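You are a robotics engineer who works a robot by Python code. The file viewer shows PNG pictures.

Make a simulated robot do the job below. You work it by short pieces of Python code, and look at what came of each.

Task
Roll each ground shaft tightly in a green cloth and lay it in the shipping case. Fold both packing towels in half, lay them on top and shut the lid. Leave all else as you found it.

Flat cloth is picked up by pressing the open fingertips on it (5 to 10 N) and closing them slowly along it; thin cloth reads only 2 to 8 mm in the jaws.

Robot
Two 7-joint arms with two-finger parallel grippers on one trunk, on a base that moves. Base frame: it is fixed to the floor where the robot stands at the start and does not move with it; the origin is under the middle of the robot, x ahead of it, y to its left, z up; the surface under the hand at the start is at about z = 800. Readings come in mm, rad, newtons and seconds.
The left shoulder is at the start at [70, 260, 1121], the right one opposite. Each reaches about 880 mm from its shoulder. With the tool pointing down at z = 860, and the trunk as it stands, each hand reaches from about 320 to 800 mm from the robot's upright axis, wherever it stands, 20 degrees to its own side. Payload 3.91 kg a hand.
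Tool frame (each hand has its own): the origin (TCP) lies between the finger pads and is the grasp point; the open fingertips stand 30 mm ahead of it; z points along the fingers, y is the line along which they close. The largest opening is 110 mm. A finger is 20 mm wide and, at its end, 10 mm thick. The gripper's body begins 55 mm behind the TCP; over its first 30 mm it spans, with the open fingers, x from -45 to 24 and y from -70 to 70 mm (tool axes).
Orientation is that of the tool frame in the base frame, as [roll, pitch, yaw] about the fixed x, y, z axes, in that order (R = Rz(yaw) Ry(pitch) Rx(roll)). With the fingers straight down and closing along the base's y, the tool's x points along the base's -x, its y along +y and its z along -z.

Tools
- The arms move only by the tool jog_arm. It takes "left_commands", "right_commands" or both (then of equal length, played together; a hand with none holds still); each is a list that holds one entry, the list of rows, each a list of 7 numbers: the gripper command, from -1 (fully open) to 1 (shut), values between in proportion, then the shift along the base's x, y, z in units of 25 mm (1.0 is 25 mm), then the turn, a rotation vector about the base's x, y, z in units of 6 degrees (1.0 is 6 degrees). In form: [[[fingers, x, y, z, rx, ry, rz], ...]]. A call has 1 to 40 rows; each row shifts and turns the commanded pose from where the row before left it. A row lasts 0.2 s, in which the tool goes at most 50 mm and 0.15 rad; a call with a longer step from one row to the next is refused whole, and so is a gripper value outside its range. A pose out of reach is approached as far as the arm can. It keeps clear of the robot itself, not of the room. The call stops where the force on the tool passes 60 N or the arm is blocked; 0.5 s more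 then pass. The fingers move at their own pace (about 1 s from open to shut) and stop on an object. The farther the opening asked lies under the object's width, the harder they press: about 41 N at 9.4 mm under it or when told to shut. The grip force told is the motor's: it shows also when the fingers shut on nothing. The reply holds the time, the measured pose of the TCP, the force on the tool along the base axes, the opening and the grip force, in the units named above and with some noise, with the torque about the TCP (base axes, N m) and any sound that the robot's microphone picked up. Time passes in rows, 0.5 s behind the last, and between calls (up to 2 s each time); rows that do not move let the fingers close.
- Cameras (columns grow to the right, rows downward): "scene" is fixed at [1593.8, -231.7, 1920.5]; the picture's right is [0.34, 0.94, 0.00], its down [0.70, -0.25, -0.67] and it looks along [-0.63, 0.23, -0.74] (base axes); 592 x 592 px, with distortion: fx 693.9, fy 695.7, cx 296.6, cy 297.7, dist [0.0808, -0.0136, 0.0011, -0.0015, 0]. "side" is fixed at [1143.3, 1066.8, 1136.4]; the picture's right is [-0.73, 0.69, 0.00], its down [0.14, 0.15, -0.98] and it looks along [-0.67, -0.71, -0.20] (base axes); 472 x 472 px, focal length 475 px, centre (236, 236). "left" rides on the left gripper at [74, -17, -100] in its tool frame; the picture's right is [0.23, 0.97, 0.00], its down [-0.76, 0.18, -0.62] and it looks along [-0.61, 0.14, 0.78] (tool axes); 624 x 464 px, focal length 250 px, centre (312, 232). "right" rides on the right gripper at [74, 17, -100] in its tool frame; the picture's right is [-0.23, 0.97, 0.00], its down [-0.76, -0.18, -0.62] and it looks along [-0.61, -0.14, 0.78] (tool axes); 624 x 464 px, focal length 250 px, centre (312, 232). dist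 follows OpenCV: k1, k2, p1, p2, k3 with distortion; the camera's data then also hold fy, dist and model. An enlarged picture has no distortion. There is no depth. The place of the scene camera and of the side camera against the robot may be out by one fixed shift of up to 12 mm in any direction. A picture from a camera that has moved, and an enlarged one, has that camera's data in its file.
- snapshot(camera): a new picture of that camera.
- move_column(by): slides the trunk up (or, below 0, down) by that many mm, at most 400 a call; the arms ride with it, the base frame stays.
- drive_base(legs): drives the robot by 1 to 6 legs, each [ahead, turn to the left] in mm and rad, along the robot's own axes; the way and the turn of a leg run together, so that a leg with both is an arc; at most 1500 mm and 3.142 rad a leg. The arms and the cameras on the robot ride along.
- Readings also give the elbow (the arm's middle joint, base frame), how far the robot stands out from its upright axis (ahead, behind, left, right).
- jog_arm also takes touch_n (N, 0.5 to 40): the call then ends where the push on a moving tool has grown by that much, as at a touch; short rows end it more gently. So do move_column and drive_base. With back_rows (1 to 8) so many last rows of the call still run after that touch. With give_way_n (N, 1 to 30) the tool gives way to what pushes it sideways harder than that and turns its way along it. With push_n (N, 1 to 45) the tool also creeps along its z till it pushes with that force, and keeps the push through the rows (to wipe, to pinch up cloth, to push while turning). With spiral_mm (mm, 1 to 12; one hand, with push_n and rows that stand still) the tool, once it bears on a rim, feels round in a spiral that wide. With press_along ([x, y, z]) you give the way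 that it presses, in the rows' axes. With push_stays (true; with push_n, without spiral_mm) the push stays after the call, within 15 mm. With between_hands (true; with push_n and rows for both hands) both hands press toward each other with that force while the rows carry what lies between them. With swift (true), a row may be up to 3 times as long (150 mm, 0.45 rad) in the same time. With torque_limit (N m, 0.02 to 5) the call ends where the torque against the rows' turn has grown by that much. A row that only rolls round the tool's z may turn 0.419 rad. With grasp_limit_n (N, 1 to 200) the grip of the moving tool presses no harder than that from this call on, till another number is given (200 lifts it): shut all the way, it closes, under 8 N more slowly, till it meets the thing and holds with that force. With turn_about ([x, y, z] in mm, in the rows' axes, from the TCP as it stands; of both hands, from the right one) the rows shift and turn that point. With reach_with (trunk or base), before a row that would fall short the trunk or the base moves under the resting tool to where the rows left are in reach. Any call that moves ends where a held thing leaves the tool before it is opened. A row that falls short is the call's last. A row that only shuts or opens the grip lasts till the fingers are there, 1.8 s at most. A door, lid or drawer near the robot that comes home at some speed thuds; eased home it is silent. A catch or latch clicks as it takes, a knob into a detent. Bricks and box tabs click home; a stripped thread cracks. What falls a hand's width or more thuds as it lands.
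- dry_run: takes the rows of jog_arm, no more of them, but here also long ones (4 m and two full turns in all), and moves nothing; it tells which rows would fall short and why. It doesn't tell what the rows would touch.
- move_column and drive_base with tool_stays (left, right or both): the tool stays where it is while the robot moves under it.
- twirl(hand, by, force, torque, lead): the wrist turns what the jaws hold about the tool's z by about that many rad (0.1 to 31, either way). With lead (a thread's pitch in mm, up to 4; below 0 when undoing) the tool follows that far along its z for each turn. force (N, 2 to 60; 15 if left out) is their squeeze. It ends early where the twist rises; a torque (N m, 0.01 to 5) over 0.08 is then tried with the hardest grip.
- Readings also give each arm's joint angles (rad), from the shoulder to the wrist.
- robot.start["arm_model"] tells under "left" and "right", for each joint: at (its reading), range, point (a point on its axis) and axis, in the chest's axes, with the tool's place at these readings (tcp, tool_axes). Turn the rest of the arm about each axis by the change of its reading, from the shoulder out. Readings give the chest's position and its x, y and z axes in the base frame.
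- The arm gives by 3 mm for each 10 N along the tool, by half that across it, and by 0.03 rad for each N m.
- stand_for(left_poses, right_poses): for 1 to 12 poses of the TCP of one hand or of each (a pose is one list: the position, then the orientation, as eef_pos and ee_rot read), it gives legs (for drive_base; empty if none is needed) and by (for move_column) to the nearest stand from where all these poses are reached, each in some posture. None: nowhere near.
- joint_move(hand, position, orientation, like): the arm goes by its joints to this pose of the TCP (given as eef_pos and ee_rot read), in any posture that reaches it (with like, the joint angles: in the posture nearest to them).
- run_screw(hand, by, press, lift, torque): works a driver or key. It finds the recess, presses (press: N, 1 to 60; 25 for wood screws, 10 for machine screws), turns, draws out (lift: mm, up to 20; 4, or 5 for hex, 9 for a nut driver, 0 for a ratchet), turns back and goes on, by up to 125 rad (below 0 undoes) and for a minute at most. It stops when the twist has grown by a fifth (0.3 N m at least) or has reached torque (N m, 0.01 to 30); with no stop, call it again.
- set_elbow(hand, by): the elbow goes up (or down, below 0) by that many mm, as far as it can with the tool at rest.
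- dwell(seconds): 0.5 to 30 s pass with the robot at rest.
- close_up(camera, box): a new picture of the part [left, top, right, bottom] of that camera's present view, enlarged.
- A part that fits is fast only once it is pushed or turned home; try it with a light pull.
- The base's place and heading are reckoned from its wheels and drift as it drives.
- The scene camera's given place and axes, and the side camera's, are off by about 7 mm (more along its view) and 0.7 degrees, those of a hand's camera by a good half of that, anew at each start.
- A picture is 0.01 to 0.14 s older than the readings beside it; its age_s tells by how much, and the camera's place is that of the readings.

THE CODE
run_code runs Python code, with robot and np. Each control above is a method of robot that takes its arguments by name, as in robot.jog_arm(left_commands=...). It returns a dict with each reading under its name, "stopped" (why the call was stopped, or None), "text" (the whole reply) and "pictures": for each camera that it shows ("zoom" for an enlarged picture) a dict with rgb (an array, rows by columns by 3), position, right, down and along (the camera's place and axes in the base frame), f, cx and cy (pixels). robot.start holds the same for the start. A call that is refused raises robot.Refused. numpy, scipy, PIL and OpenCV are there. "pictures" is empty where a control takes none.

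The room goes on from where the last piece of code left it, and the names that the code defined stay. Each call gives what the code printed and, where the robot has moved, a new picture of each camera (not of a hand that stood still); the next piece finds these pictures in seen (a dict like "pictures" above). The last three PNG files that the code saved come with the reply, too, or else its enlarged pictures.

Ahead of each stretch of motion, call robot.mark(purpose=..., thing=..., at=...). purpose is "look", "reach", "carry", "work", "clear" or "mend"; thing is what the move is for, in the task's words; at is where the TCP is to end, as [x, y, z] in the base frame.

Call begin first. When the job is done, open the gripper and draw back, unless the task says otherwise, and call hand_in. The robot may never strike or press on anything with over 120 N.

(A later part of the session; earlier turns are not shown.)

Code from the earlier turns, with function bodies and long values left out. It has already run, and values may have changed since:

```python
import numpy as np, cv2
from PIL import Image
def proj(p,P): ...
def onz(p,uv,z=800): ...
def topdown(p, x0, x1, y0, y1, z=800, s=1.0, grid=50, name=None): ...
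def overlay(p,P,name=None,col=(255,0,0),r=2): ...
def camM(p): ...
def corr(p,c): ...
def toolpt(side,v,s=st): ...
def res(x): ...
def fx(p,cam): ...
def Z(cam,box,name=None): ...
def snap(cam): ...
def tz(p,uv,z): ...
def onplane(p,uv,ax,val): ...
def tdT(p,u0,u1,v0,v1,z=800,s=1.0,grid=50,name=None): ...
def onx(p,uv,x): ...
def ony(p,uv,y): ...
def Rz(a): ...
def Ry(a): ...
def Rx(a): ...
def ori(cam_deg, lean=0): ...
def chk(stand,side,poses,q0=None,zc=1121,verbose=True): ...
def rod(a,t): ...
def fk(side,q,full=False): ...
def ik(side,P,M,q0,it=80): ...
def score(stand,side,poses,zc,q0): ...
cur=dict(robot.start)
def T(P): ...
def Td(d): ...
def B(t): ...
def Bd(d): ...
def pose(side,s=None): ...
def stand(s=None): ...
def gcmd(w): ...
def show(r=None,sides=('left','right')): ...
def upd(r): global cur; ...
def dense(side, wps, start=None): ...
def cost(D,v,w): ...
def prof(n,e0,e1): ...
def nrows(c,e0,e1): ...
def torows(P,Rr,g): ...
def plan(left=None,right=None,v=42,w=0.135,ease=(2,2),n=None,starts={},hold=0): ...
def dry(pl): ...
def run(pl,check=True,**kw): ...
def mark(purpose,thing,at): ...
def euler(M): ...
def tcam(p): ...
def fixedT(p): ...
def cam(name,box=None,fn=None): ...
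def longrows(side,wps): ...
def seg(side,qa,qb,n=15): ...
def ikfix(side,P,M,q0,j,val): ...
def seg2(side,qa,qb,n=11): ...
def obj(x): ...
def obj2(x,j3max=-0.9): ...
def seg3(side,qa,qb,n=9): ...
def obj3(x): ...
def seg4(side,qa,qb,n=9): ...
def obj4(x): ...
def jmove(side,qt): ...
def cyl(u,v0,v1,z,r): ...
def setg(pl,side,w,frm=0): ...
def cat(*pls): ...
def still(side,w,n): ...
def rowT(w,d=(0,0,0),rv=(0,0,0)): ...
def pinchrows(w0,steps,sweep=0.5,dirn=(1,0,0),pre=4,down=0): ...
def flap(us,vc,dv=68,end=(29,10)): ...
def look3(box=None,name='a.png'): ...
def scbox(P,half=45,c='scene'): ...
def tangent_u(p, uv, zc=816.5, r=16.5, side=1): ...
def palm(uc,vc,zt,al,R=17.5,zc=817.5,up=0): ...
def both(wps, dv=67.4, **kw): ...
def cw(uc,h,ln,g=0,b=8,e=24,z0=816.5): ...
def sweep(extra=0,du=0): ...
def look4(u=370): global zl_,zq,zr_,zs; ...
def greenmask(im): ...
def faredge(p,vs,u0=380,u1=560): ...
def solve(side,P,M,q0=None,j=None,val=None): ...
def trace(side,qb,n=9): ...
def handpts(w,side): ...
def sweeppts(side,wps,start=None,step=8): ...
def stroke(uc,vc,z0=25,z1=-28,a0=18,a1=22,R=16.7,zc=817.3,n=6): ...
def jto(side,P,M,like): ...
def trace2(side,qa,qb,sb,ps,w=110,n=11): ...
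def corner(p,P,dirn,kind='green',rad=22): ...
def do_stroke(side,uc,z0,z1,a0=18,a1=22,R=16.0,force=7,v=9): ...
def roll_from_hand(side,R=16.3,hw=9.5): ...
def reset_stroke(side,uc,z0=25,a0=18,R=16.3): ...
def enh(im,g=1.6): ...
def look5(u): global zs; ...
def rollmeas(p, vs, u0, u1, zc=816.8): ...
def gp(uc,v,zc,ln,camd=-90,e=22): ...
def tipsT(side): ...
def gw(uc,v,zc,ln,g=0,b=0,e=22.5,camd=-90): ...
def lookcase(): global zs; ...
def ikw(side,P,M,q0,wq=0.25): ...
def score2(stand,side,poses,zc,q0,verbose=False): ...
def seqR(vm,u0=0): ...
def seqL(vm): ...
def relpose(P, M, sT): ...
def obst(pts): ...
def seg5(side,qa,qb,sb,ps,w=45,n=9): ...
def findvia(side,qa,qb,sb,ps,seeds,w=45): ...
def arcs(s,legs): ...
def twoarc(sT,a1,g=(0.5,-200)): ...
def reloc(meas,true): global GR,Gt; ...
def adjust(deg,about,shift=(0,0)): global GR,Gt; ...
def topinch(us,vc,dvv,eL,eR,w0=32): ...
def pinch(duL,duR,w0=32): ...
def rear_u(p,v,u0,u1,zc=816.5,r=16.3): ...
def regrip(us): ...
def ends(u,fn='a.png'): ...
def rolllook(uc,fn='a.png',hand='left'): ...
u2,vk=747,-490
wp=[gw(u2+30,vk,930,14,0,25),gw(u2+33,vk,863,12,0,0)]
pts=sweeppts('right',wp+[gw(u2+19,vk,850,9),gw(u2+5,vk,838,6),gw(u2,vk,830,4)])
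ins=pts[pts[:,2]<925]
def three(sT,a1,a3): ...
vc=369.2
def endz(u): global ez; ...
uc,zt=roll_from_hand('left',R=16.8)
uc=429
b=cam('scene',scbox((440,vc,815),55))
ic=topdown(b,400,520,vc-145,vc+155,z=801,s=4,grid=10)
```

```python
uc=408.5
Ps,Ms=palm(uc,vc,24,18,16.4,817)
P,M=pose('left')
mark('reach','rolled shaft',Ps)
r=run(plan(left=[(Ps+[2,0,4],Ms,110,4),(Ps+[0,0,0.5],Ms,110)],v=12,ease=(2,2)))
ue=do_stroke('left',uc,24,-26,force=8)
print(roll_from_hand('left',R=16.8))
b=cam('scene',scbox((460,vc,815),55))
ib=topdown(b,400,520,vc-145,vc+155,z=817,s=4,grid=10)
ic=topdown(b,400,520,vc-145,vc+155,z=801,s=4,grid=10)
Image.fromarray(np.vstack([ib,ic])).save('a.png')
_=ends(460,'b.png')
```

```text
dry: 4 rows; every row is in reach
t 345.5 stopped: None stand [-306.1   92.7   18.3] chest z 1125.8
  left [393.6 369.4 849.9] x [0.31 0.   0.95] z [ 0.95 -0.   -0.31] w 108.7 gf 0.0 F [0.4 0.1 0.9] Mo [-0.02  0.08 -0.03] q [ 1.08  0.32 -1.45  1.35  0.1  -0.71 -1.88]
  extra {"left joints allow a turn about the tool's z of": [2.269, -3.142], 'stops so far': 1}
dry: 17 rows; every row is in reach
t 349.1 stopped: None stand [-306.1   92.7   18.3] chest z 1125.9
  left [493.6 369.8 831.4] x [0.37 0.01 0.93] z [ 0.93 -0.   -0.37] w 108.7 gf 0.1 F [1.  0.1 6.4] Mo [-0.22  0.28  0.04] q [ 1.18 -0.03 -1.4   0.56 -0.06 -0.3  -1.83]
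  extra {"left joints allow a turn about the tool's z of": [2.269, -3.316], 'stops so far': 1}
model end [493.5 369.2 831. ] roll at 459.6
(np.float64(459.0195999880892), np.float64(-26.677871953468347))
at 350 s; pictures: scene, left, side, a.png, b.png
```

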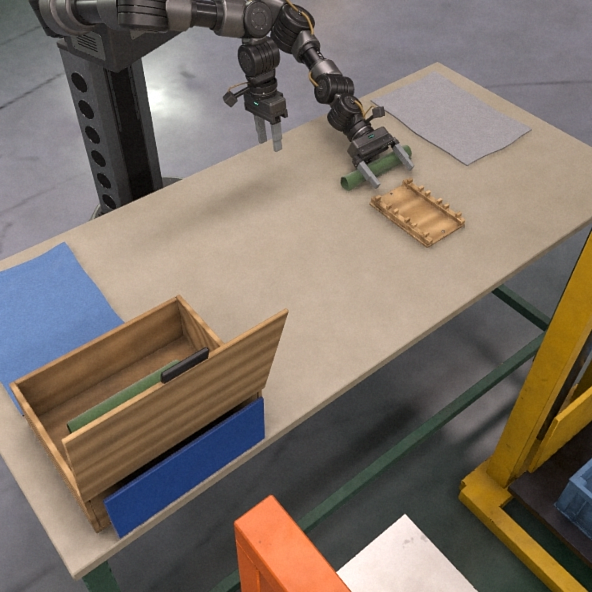

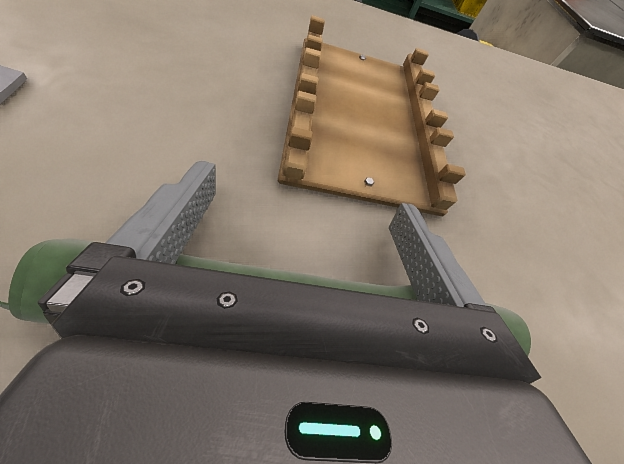

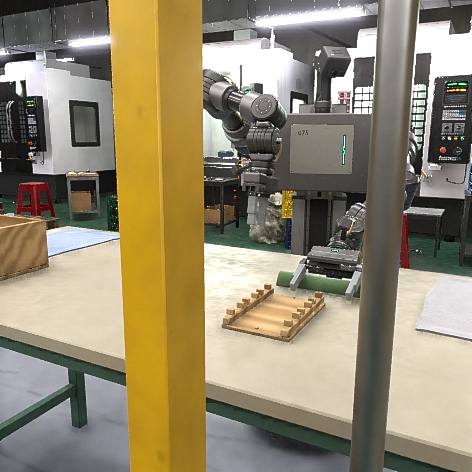

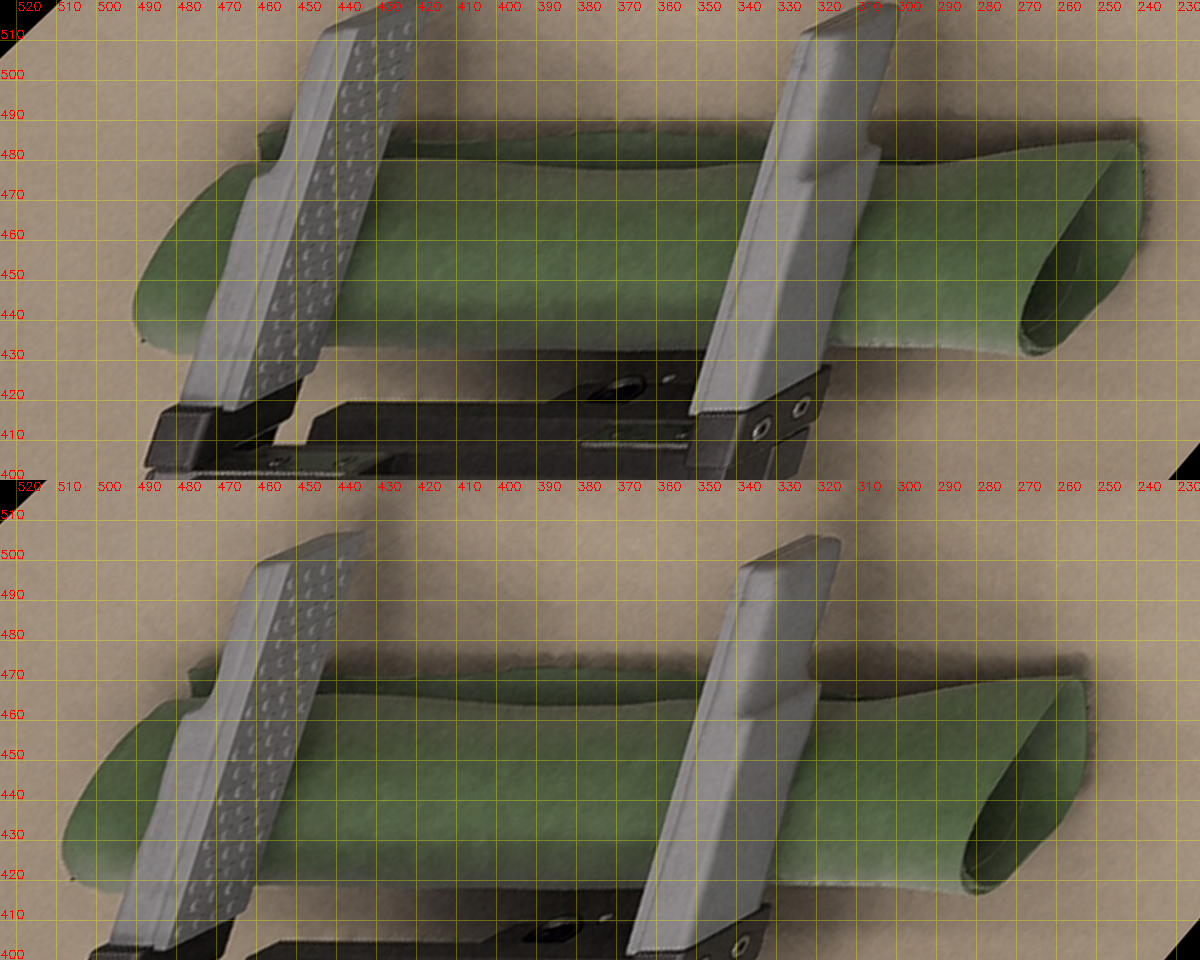

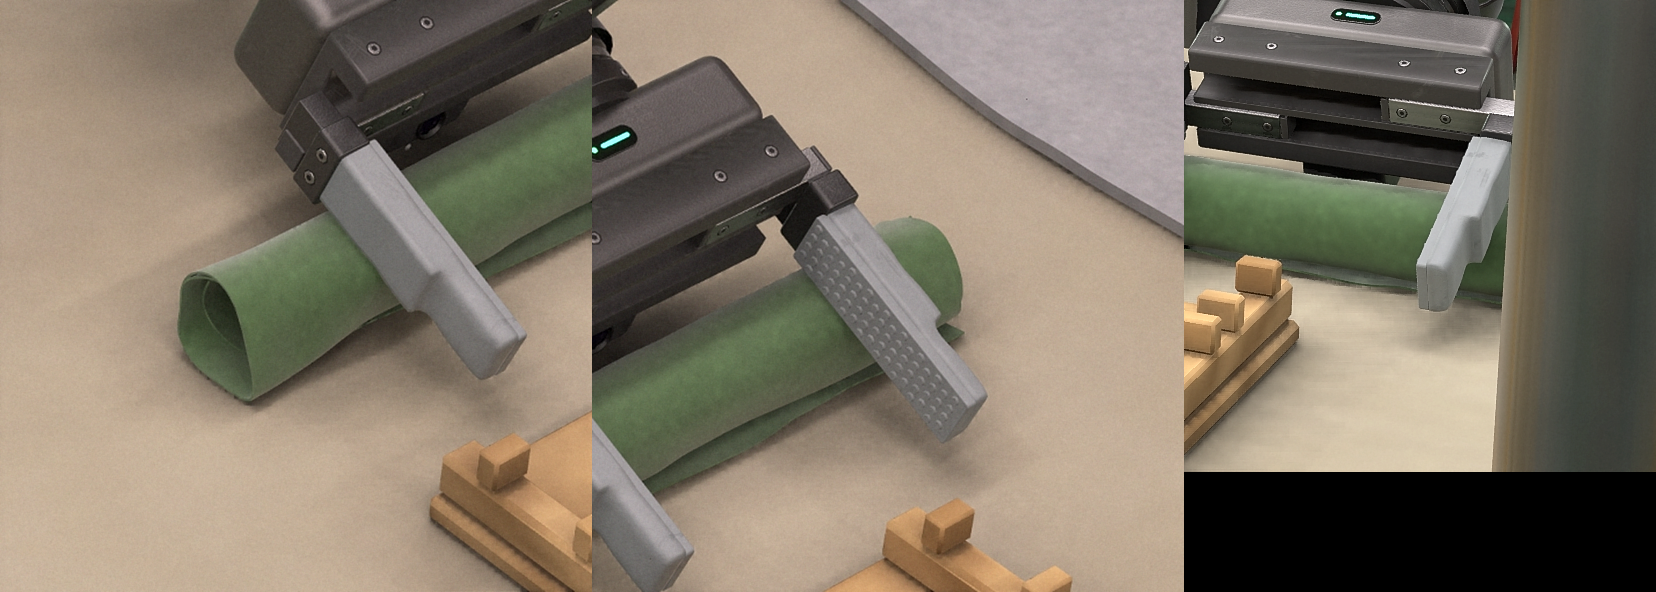

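```python
P,M=pose('left')
mark('clear','rolled shaft',P+[-60,60,110])
a=plan(left=[(P+[3.5,0,9],M,110,0)],n=2)
b=plan(left=[(P+[3,0,36],M,110,20),(P+[-60,60,110],M,50)],starts={'left':(P+[3.5,0,9],M)},ease=(2,2))
r=run(cat(a,b))
s_=stand();zc=cur['chest position'][2];sb=np.array([s_[0],s_[1],zc])
def rob(x,y,z,s=None):
    s=stand() if s is None else s; return Rz(s[2])@np.array([x,y,0.])+[s[0],s[1],z]
Pt=rob(490,300,1000);Mt=ori(90+s_[2]-10)
qt,e1,e2=solve('left',Pt,Mt,[2.1,0.6,-2.1,1.8,-1.25,0.3,0.8]);print(Pt,qt.round(2),e1)
qa=np.array(cur['left_joint angles']);print(np.round(seg5('left',qa,qt,sb,s_[2],50),1))
trace2('left',qa,qt,sb,s_[2],50,7)
b=cam('scene',scbox((460,vc,815),55))
ib=topdown(b,400,520,vc-145,vc+155,z=817,s=4,grid=10);Image.fromarray(ib).save('a.png')
```

```text
dry: 8 rows; every row is in reach
t 351.7 stopped: None stand [-306.1   92.7   18.3] chest z 1125.8
  left [432.9 430.1 938.9] x [ 0.37 -0.    0.93] z [ 0.93 -0.   -0.37] w 49.9 gf 0.1 F [ 0.3 -0.1  0.3] Mo [-0.02  0.05 -0.03] q [ 1.26  0.35 -1.29  1.24 -0.31 -0.61 -1.72]
  extra {"left joints allow a turn about the tool's z of": [2.269, -3.491], 'stops so far': 1}
[  64.93875278  531.39002455 1000.        ] [ 2.29  0.65 -2.21  1.95 -1.21  0.45  1.03] 0.003846885366786403
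[ 85.8   0.    0.  453.4   2.4   1.4]
    [434. 437. 940.] [ 0.93  0.01 -0.37] [ 0. -1. -0.] lowest [366. 416. 919.] elbow [ -20.  569. 1023.]
    [410. 393. 977.] [ 0.89 -0.2  -0.42] [-0.1  -0.97  0.24] lowest [435. 419. 947.] elbow [ -19.  587. 1080.]
    [365. 377. 987.] [ 0.78 -0.31 -0.55] [-0.04 -0.9   0.44] lowest [383. 396. 948.] elbow [ -28.  602. 1137.]
    [306. 391. 984.] [ 0.62 -0.31 -0.72] [ 0.21 -0.82  0.54] lowest [310. 405. 939.] elbow [ -46.  615. 1191.]
    [236. 430. 980.] [ 0.44 -0.23 -0.87] [ 0.59 -0.66  0.47] lowest [222. 439. 936.] elbow [ -73.  625. 1241.]
    [155. 481. 984.] [ 0.23 -0.11 -0.97] [ 0.91 -0.34  0.25] lowest [134. 499. 946.] elbow [-107.  632. 1284.]
    [  65.  531. 1000.] [ 0. -0. -1.] [0.99 0.14 0.  ] lowest [ 29. 536. 970.] elbow [-148.  638. 1320.]
at 352 s; pictures: scene, left, side, a.png
```

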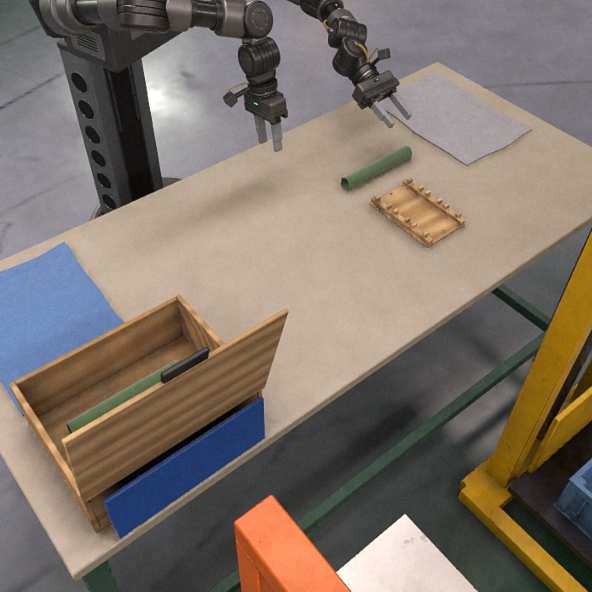

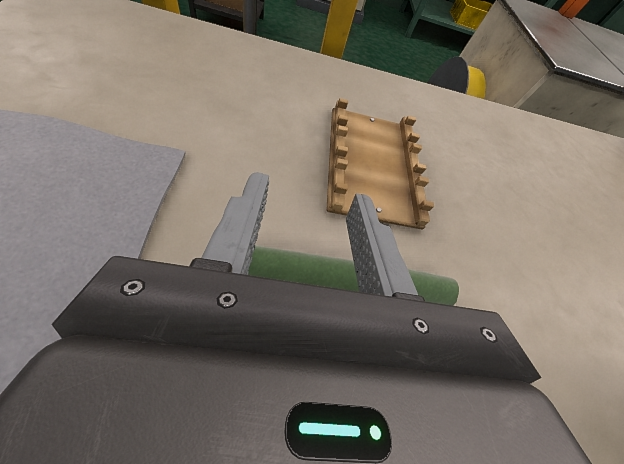

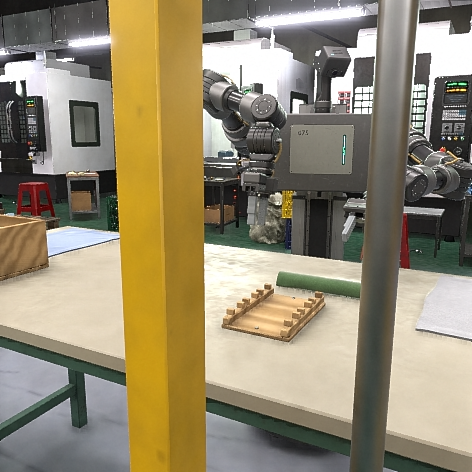

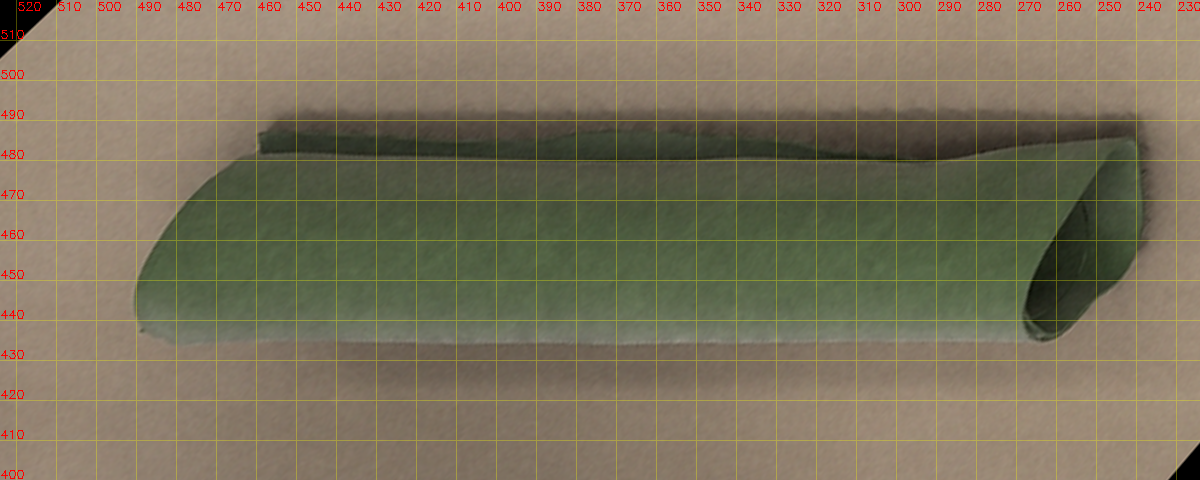

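```python
mark('clear','rolled shaft',Pt)
r=jmove('left',qt)
ur,vr=457.5,368.5
Pg,Mg=gp(ur,vr,816.8,10,-90,22.5)
mark('reach','rolled shaft',Pg)
r=upd(robot.drive_base(legs=[[205,0]]));show(r)
pl=plan(right=[(Pg+[-10,-12,62],Mg,54,30),(Pg+[-7,0,40],Mg,54)],ease=(2,3))
r=run(pl)
pR=cam('right');pL=cam('left')
ia=topdown(pR,400,580,vc-145,vc+155,z=817,s=3,grid=10)
b=cam('scene',scbox((480,vc,815),65))
ib=topdown(b,400,580,vc-145,vc+155,z=817,s=3,grid=10)
Image.fromarray(np.vstack([ia,ib])).save('a.png');print(pR['position'])
sg=cam('scene',scbox((398,700,803),100))
ia=topdown(pL,160,620,540,880,z=805,s=2,grid=20);ib=topdown(sg,160,620,540,880,z=805,s=2,grid=20)
Image.fromarray(np.hstack([ia,ib])).save('b.png')
```

```text
t 355.2 stopped: None stand [-306.1   92.7   18.3] chest z 1126.1
  left [ 64.5 531.8 999.9] x [-0.15  0.99  0.  ] z [ 0.  0. -1.] w 49.9 gf 0.0 F [0.2 0.2 0.5] Mo [-0.03  0.01 -0.03] q [ 2.3   0.64 -2.24  1.95 -1.19  0.45  1.03]
  extra {'stops so far': 1}
t 357.5 stopped: None stand [-111.2  152.3   18. ] chest z 1126.1
  left [ 263.3  594.5 1000.7] x [-0.14  0.99 -0.  ] z [-0. -0. -1.] w 49.9 gf 0.0 F [ 0.3 -0.   1.1] Mo [-0.01  0.03 -0.03] q [ 2.3   0.64 -2.24  1.94 -1.19  0.46  1.02]
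  right [512.1 189.5 935. ] x [ 0.01 -1.    0.  ] z [ 0.18 -0.   -0.98] w 51.4 gf 0.1 F [-0.2  0.3 -0.2] Mo [-0.04 -0.05  0.  ] q [ 1.98  0.24 -2.08  1.54 -1.19  0.23  1.58]
  extra {'stops so far': 1}
dry: 8 rows; every row is in reach
t 359.5 stopped: None stand [-111.2  152.3   18. ] chest z 1125.8
  right [446.8 369.  878.7] x [-0. -1.  0.] z [ 0.18 -0.   -0.98] w 54.5 gf 0.1 F [0.1 0.2 0. ] Mo [-0.02 -0.02  0.  ] q [ 1.83 -0.24 -2.06  1.11 -1.19  0.29  1.69]
  extra {"right joints allow a turn about the tool's z of": [1.396, -5.061], 'stops so far': 1}
[405.73445847 294.94272755 978.49150499]
at 360 s; pictures: scene, right, left, side, a.png, b.png
```

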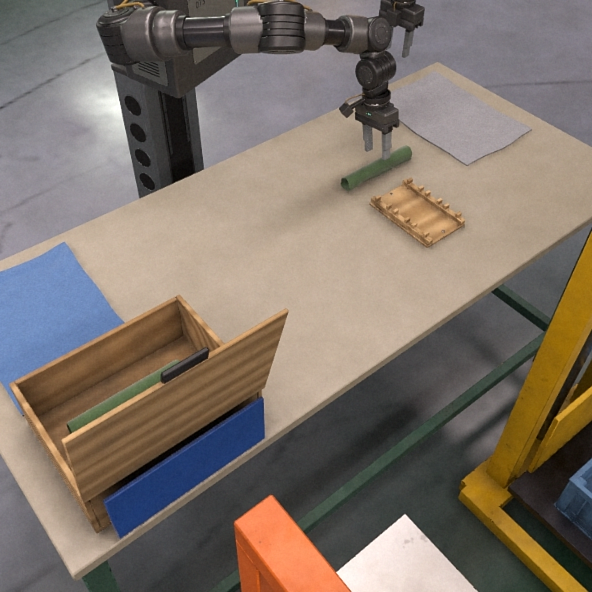

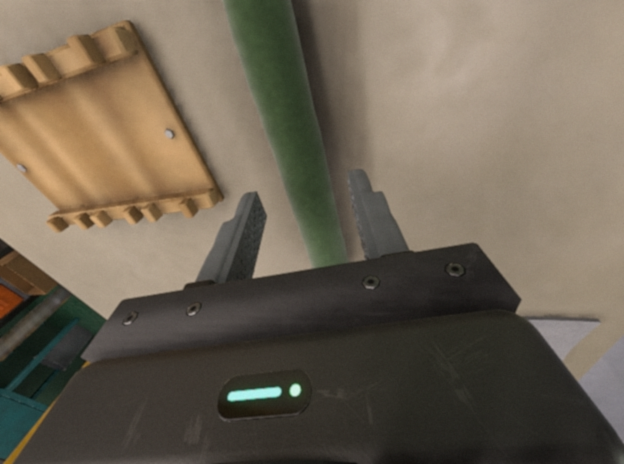

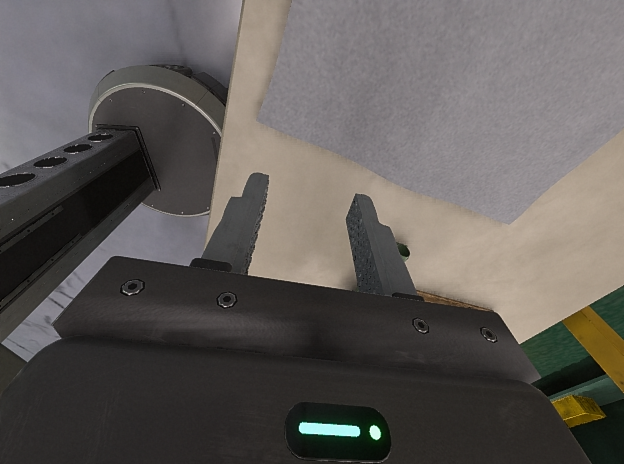

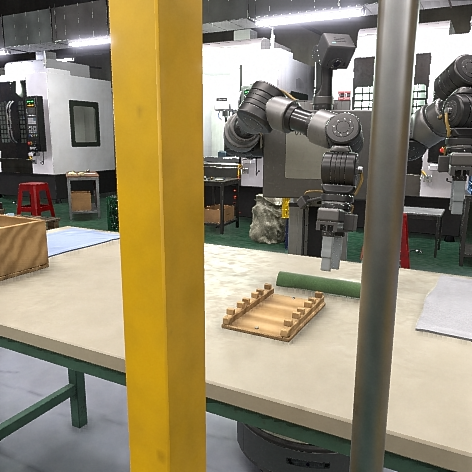

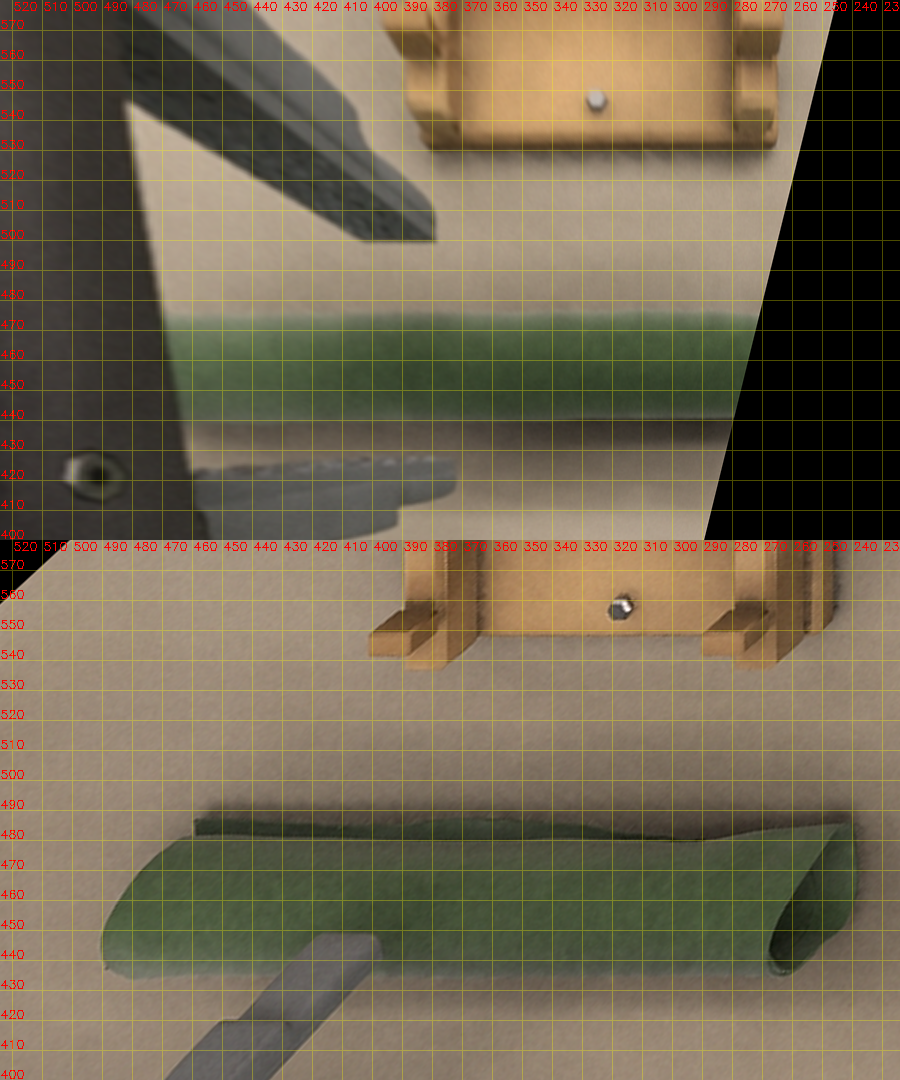

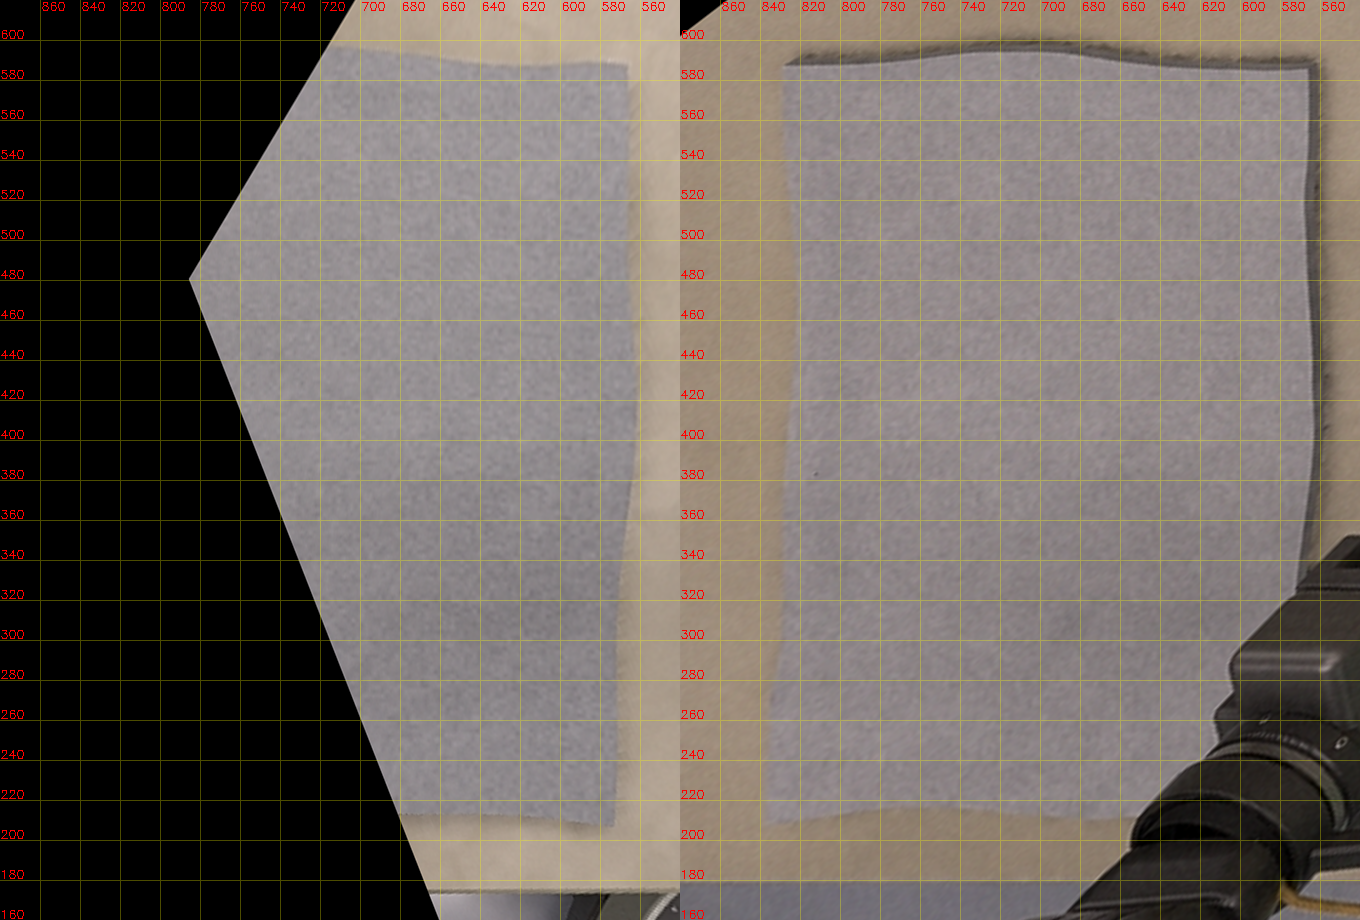

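```python
ur,vr=457.7,368
Pg,Mg=gp(ur,vr,816.8,10,-89.8,22.5)
mark('reach','rolled shaft',Pg)
pl=plan(right=[(Pg,Mg,52)],v=14,ease=(2,2))
pl['right_commands'][0]+=[rowT(44),rowT(37),rowT(0),rowT(0)]
r=run(pl)
F3=(110,-105,-6)
legs=three(F3,110,110);print(np.round(legs,2));tr=arcs(stand(),legs);print(tr[::5].round())
Pc,Mc=gp(775,-490,992,16,-90,22.5)
Pr_,Mr_=relpose(Pc,Mc,F3);print(Pr_)
s_=stand();loc=Rz(-s_[2])@(Pr_-[s_[0],s_[1],0])
print([(Rz(h)@loc+[x,y,0]).round()[:2].tolist() for x,y,h in tr[::5]])
print({k:v for k,v in cur.items() if 'stand' in k})
```

```text
dry: 9 rows; every row is in reach
t 362.4 stopped: None stand [-111.2  152.3   18. ] chest z 1125.8
  right [454.4 367.8 839.3] x [ 0. -1. -0.] z [ 0.17  0.   -0.99] w 31.9 gf 41.6 F [2.2 1.2 1.3] Mo [-0.01 -0.1   0.  ] q [ 1.75 -0.24 -2.1   1.06 -1.15  0.25  1.66]
  extra {'left_mean force': [0.57, 0.08, 0.64], 'right_mean force': [0.86, 0.96, 0.6], "right joints allow a turn about the tool's z of": [1.571, -4.887], 'stops so far': 1}
[[110.    -1.55]
 [156.52   0.  ]
 [110.     1.14]]
[[-106.  154.   14.]
 [ -79.  155.   -9.]
 [ -53.  146.  -31.]
 [ -33.  127.  -53.]
 [ -20.  101.  -71.]
 [  -7.   64.  -71.]
 [   6.   27.  -71.]
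 [  18.  -10.  -71.]
 [  30.  -45.  -68.]
 [  44.  -69.  -52.]
 [  64.  -88.  -35.]
 [  89. -100.  -19.]]
[ 647.20931861   67.94772021 1013.62838816]
[[644.0, 11.0], [561.0, -261.0], [382.0, -482.0], [132.0, -618.0], [-91.0, -659.0], [-78.0, -696.0], [-66.0, -733.0], [-53.0, -770.0], [2.0, -808.0], [231.0, -809.0], [451.0, -746.0], [644.0, -624.0]]
{'stands out': [650.0, 280.0, 550.0, 330.0]}
at 362 s; pictures: scene, right, side
```

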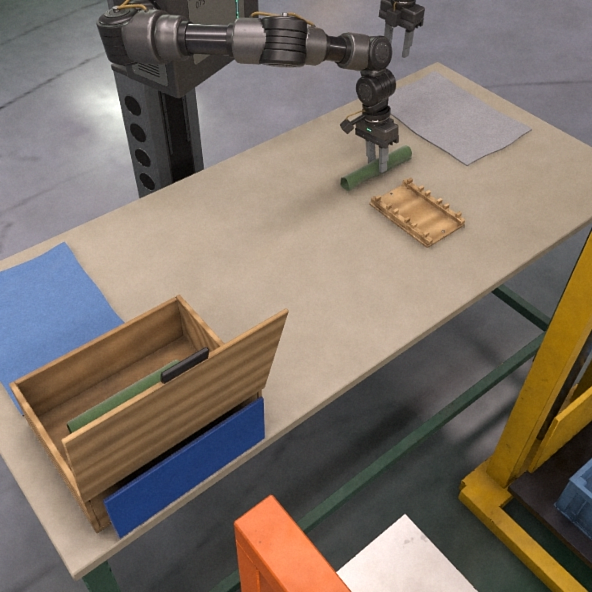

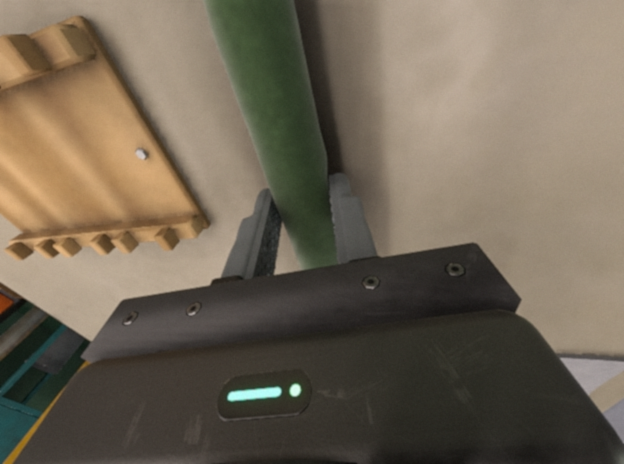

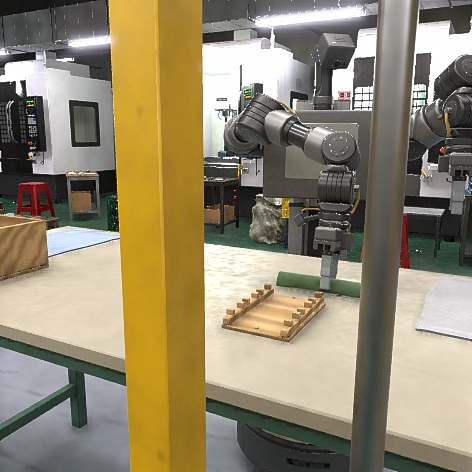

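```python
P,M=pose('right')
mark('carry','rolled shaft',Pc)
pl=plan(right=[(P+[-3,-3,70],M,0,45),(rob(590,-40,1012),ori(-84,12),0)],v=36,ease=(4,3))
r=run(pl)
r=upd(robot.drive_base(legs=legs));show(r)
```

```text
dry: 9 rows; every row is in reach
t 364.9 stopped: None stand [-111.2  152.3   18. ] chest z 1127.0
  right [ 462.8  296.5 1011.5] x [ 0.1  -0.99  0.02] z [ 0.2  -0.   -0.98] w 31.9 gf 41.3 F [  0.    0.3 -10.1] Mo [-0.04  0.04  0.  ] q [ 2.12 -0.03 -2.04  1.39 -1.23  0.42  1.6 ]
  extra {"right joints allow a turn about the tool's z of": [1.396, -4.887], 'stops so far': 1}
t 392.1 stopped: None stand [  94.1 -112.4   -7.7] chest z 1127.0
  left [624.9 123.8 999.5] x [ 0.3   0.95 -0.  ] z [-0. -0. -1.] w 49.9 gf 0.0 F [-0.  -0.3  0.7] Mo [ 0.03 -0.   -0.03] q [ 2.3   0.64 -2.24  1.94 -1.19  0.46  1.02]
  right [ 673.2 -231.  1010.6] x [-0.34 -0.94  0.02] z [ 0.18 -0.09 -0.98] w 31.9 gf 40.3 F [ 0.1  0.3 -9.9] Mo [-0.01  0.06 -0.02] q [ 2.12 -0.03 -2.03  1.4  -1.23  0.42  1.61]
  extra {'stops so far': 1}
at 392 s; pictures: scene, right, left, side
```

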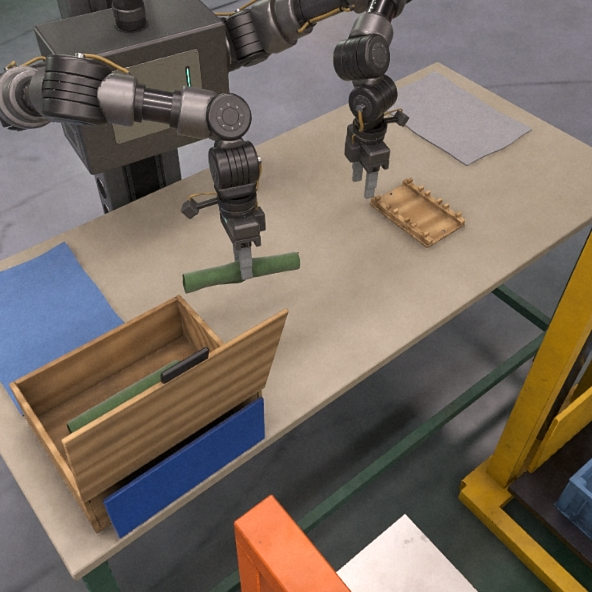

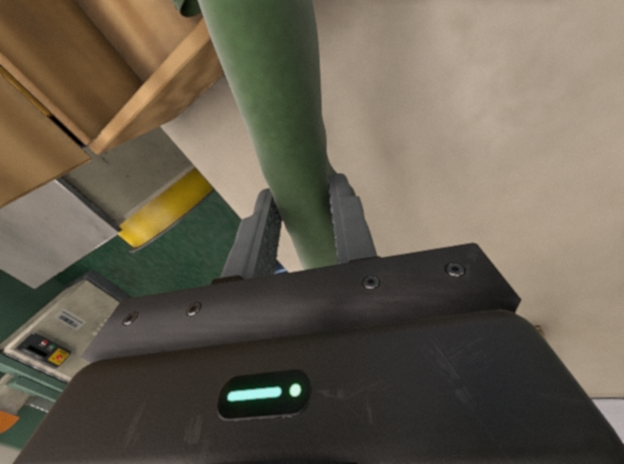

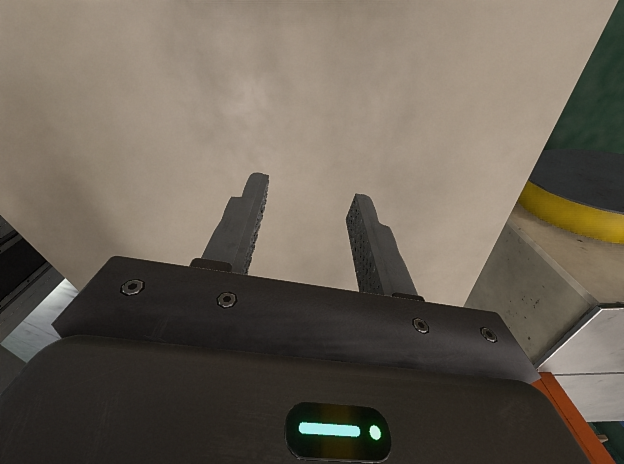

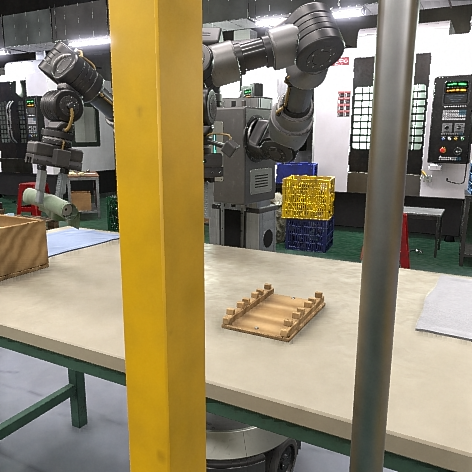

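```python
print(r['text'][:900])
pR=cam('right');pL=cam('left')
print('far edge',[onz(pL,q,800).round(1) for q in[(616,3),(560,118),(520,195),(468,300)]])
print('near edge',[onz(pL,q,800).round(1) for q in[(3,214),(40,250),(74,285)]])
ib=topdown(pR,640,940,-420,-220,z=922.5,s=3,grid=10)
sc=cam('scene',scbox((760,-330,922),80));ic=topdown(sc,640,940,-420,-220,z=922.5,s=3,grid=10)
Image.fromarray(np.hstack([enh(ib,1.2),ic])).save('a.png')
a=cam('scene',scbox(pose('right')[0],30));b=cam('scene',scbox(pose('left')[0],30))
def dots(p,Ps):
    im=p['rgb'].copy()
    for q in proj(p,np.array(Ps)): cv2.circle(im,(int(round(q[0])),int(round(q[1]))),3,(255,0,0),-1)
    return im
Image.fromarray(np.hstack([dots(a,tipsT('right')),dots(b,tipsT('left'))])).save('b.png')
```

```text
time: 392.1
left_eef_pos: [548.6, 324.7, 999.5]
left_ee_rot: [-3.14, 0.002, 1.595]
left_wrist_force: [0.1, -0.3, 0.7]
left_moment: [0.03, 0.01, -0.03]
left_width: 49.9
left_finger_force: 0.0
left_joint angles: [2.299, 0.644, -2.241, 1.944, -1.187, 0.457, 1.023]
left_elbow: [347.0, 451.0, 1324.0]
right_eef_pos: [710.1, 5.1, 1010.6]
right_ee_rot: [-2.937, -0.024, -1.587]
right_wrist_force: [0.0, 0.3, -9.9]
right_moment: [-0.03, 0.05, -0.02]
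right_width: 31.9
right_finger_force: 40.3
right_joint angles: [2.119, -0.031, -2.033, 1.395, -1.232, 0.417, 1.606]
right_elbow: [559.0, -208.0, 1312.0]
trunk travel left (down, up): [-637.0, 303.0]
robot x, y, heading: [124.1, -71.9, 0.199]
stands out: [640.0, 280.0, 550.0, 320.0]
chest position: [125.8, -69.3, 1127.0]
chest axes: [[0.9807, 0.1954, -0.0014], [-0.1954, 0.9807, -0.0004], [0.0013, 0.0006, 1.0]]
stops so far: 1
far edge [array([900.8, 199.2, 800. ]), array([902.7, 103.5, 800. ]), array([901.3,   4.7, 800. ]), array([ 902.8, -230.2,  800. ])]
near edge [array([172.,  31., 800.]), array([172. , -39.7, 800. ]), array([ 168.5, -126.8,  800. ])]
at 392 s; pictures: a.png, b.png
```

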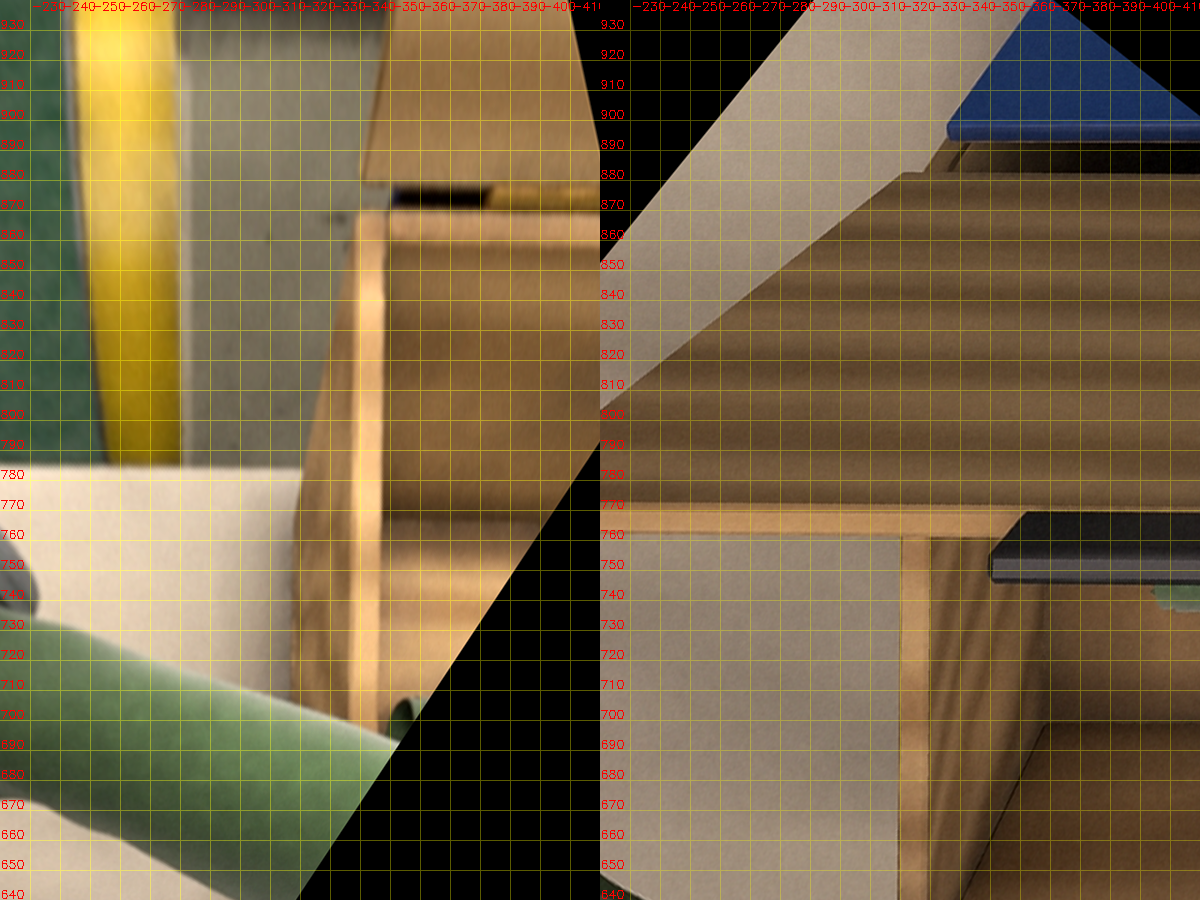

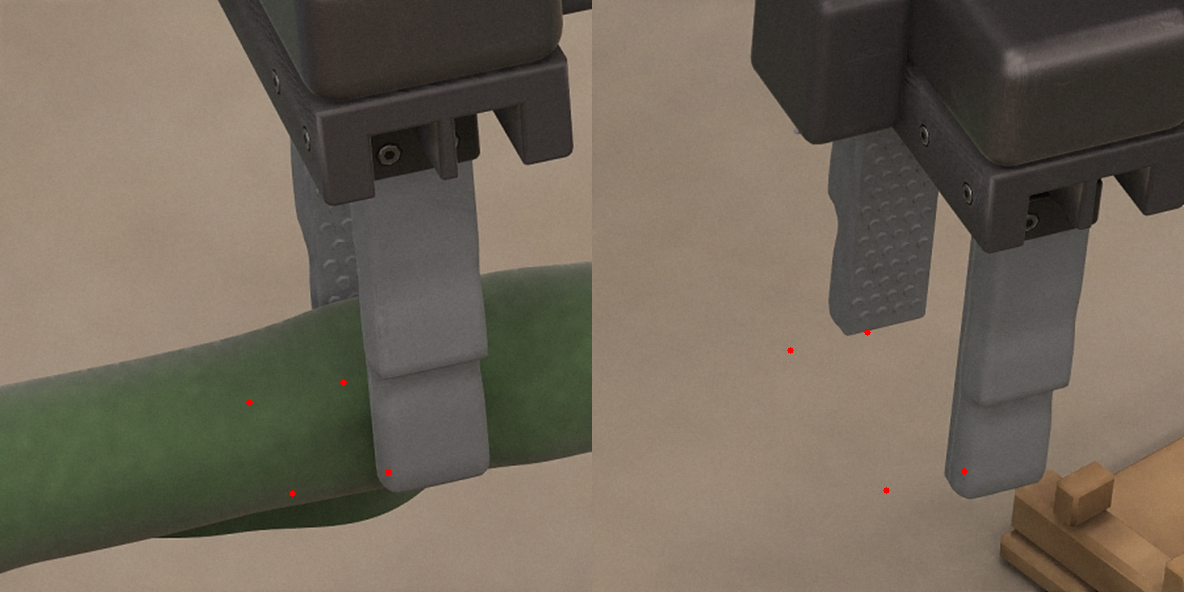

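```python
tl=tipsT('left');tr_=tipsT('right')
print(proj(b,tl).round(),proj(a,tr_).round())
m1=onz(b,(846-592,334),tl[0][2]);m2=onz(b,(923-592,316),tl[0][2]);print(m1-tl[0],m2-tl[1])
reloc([tl[0],tl[1],(869,-338.5),(720,-337),(902,0),(171,-40)],[m1,m2,(873.5,-320.5),(724,-320),(905.5,16.5),(175.5,-27)])
a=cam('scene',scbox(pose('right')[0],30));b=cam('scene',scbox(pose('left')[0],30))
Image.fromarray(np.hstack([dots(a,tipsT('right')),dots(b,tipsT('left'))])).save('b.png')
u3,vk=795,-490
wp=[gw(u3+5,vk+15,990,16,0,50),gw(u3+22,vk,940,20,0,0)]
pts=sweeppts('right',wp+[gw(u3+31,vk,863,21),gw(u3+21,vk,851,18),gw(u3+7,vk,839,12),gw(u3,vk,830,8)])
ins=pts[pts[:,2]<925];print('below rim: u',ins[:,0].min().round(),ins[:,0].max().round(),'v',ins[:,1].min().round(),ins[:,1].max().round())
print('lid clearance',(876+0.25*(pts[:,2]-922)-8-pts[:,0])[(pts[:,2]>=922)&(pts[:,1]<-300)].min())
pl=plan(right=wp,v=36,ease=(4,3));print(dry(cat(pl)))
_=chk(stand(),'right',[gp(u3+22,vk,940,20),gp(u3+31,vk,863,21),gp(u3,vk,830,8)],cur['right_joint angles'],1126)
```

```text
[[198. 350.]
 [275. 332.]
 [294. 490.]
 [372. 471.]] [[388. 472.]
 [292. 493.]
 [343. 382.]
 [249. 402.]]
[ 3.46165859 13.57185726  0.        ] [ 3.5570277  13.54753644  0.03719998]
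Traceback (most recent call last):
  File "code160", line 5, in <module>
    reloc([tl[0],tl[1],(869,-338.5),(720,-337),(902,0),(171,-40)],[m1,m2,(873.5,-320.5),(724,-320),(905.5,16.5),(175.5,-27)])
    ~~~~~^^^^^^^^^^^^^^^^^^^^^^^^^^^^^^^^^^^^^^^^^^^^^^^^^^^^^^^^^^^^^^^^^^^^^^^^^^^^^^^^^^^^^^^^^^^^^^^^^^^^^^^^^^^^^^^^^^^^
  File "code80", line 4, in reloc
    A=np.array(meas)[:,:2];Bq=np.array(true)[:,:2];ca=A.mean(0);cb=Bq.mean(0)
      ~~~~~~~~^^^^^^
ValueError: setting an array element with a sequence. The requested array has an inhomogeneous shape after 1 dimensions. The detected shape was (6,) + inhomogeneous part.
at 392 s; pictures: none, as the robot has not moved
```

```python
reloc([tl[0][:2],tl[1][:2],(869,-338.5),(720,-337),(902,0),(171,-40)],[m1[:2],m2[:2],(873.5,-320.5),(724,-320),(905.5,17),(175.5,-27)])
a=cam('scene',scbox(pose('right')[0],30));b=cam('scene',scbox(pose('left')[0],30))
Image.fromarray(np.hstack([dots(a,tipsT('right')),dots(b,tipsT('left'))])).save('b.png')
u3,vk=795,-490
wp=[gw(u3+5,vk+15,990,16,0,50),gw(u3+22,vk,940,20,0,0)]
pts=sweeppts('right',wp+[gw(u3+31,vk,863,21),gw(u3+21,vk,851,18),gw(u3+7,vk,839,12),gw(u3,vk,830,8)])
ins=pts[pts[:,2]<925];print('below rim: u',ins[:,0].min().round(),ins[:,0].max().round(),'v',ins[:,1].min().round(),ins[:,1].max().round())
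print('lid clearance',(876+0.25*(pts[:,2]-922)-8-pts[:,0])[(pts[:,2]>=922)&(pts[:,1]<-300)].min())
pl=plan(right=wp,v=36,ease=(4,3));print(dry(cat(pl)))
_=chk(stand(),'right',[gp(u3+22,vk,940,20),gp(u3+31,vk,863,21),gp(u3,vk,830,8)],cur['right_joint angles'],1126)
```

```text
turn 0.27 deg, shift at centre [ 3.9 15.4] residuals [[-0.5, 1.6], [-0.7, 1.6], [0.7, -1.6], [1.2, -1.3], [0.1, -0.4], [-0.7, 0.1]] stand [ 98.2 -99.7  -7.4]
below rim: u 722.0 847.0 v -514.0 -445.0
lid clearance 19.940365189158797
dry: 13 rows; every row is in reach
True
r [ 809. -490.  961.] err 0 0.00 [ 1.85  0.31 -2.07  0.81 -1.11  0.33  0.46] margin 0.35 elbow [ 478. -503. 1212.]
r [ 818. -490.  884.] err 0 0.00 [ 1.67  0.32 -1.9   0.73 -1.08  0.17  0.36] margin 0.39 elbow [ 487. -505. 1152.]
r [ 792. -490.  852.] err 0 0.00 [ 1.67  0.14 -2.39  0.52 -1.02  0.68  0.47] margin 0.17 elbow [ 505. -447. 1140.]
at 392 s; pictures: scene, side, b.png
```

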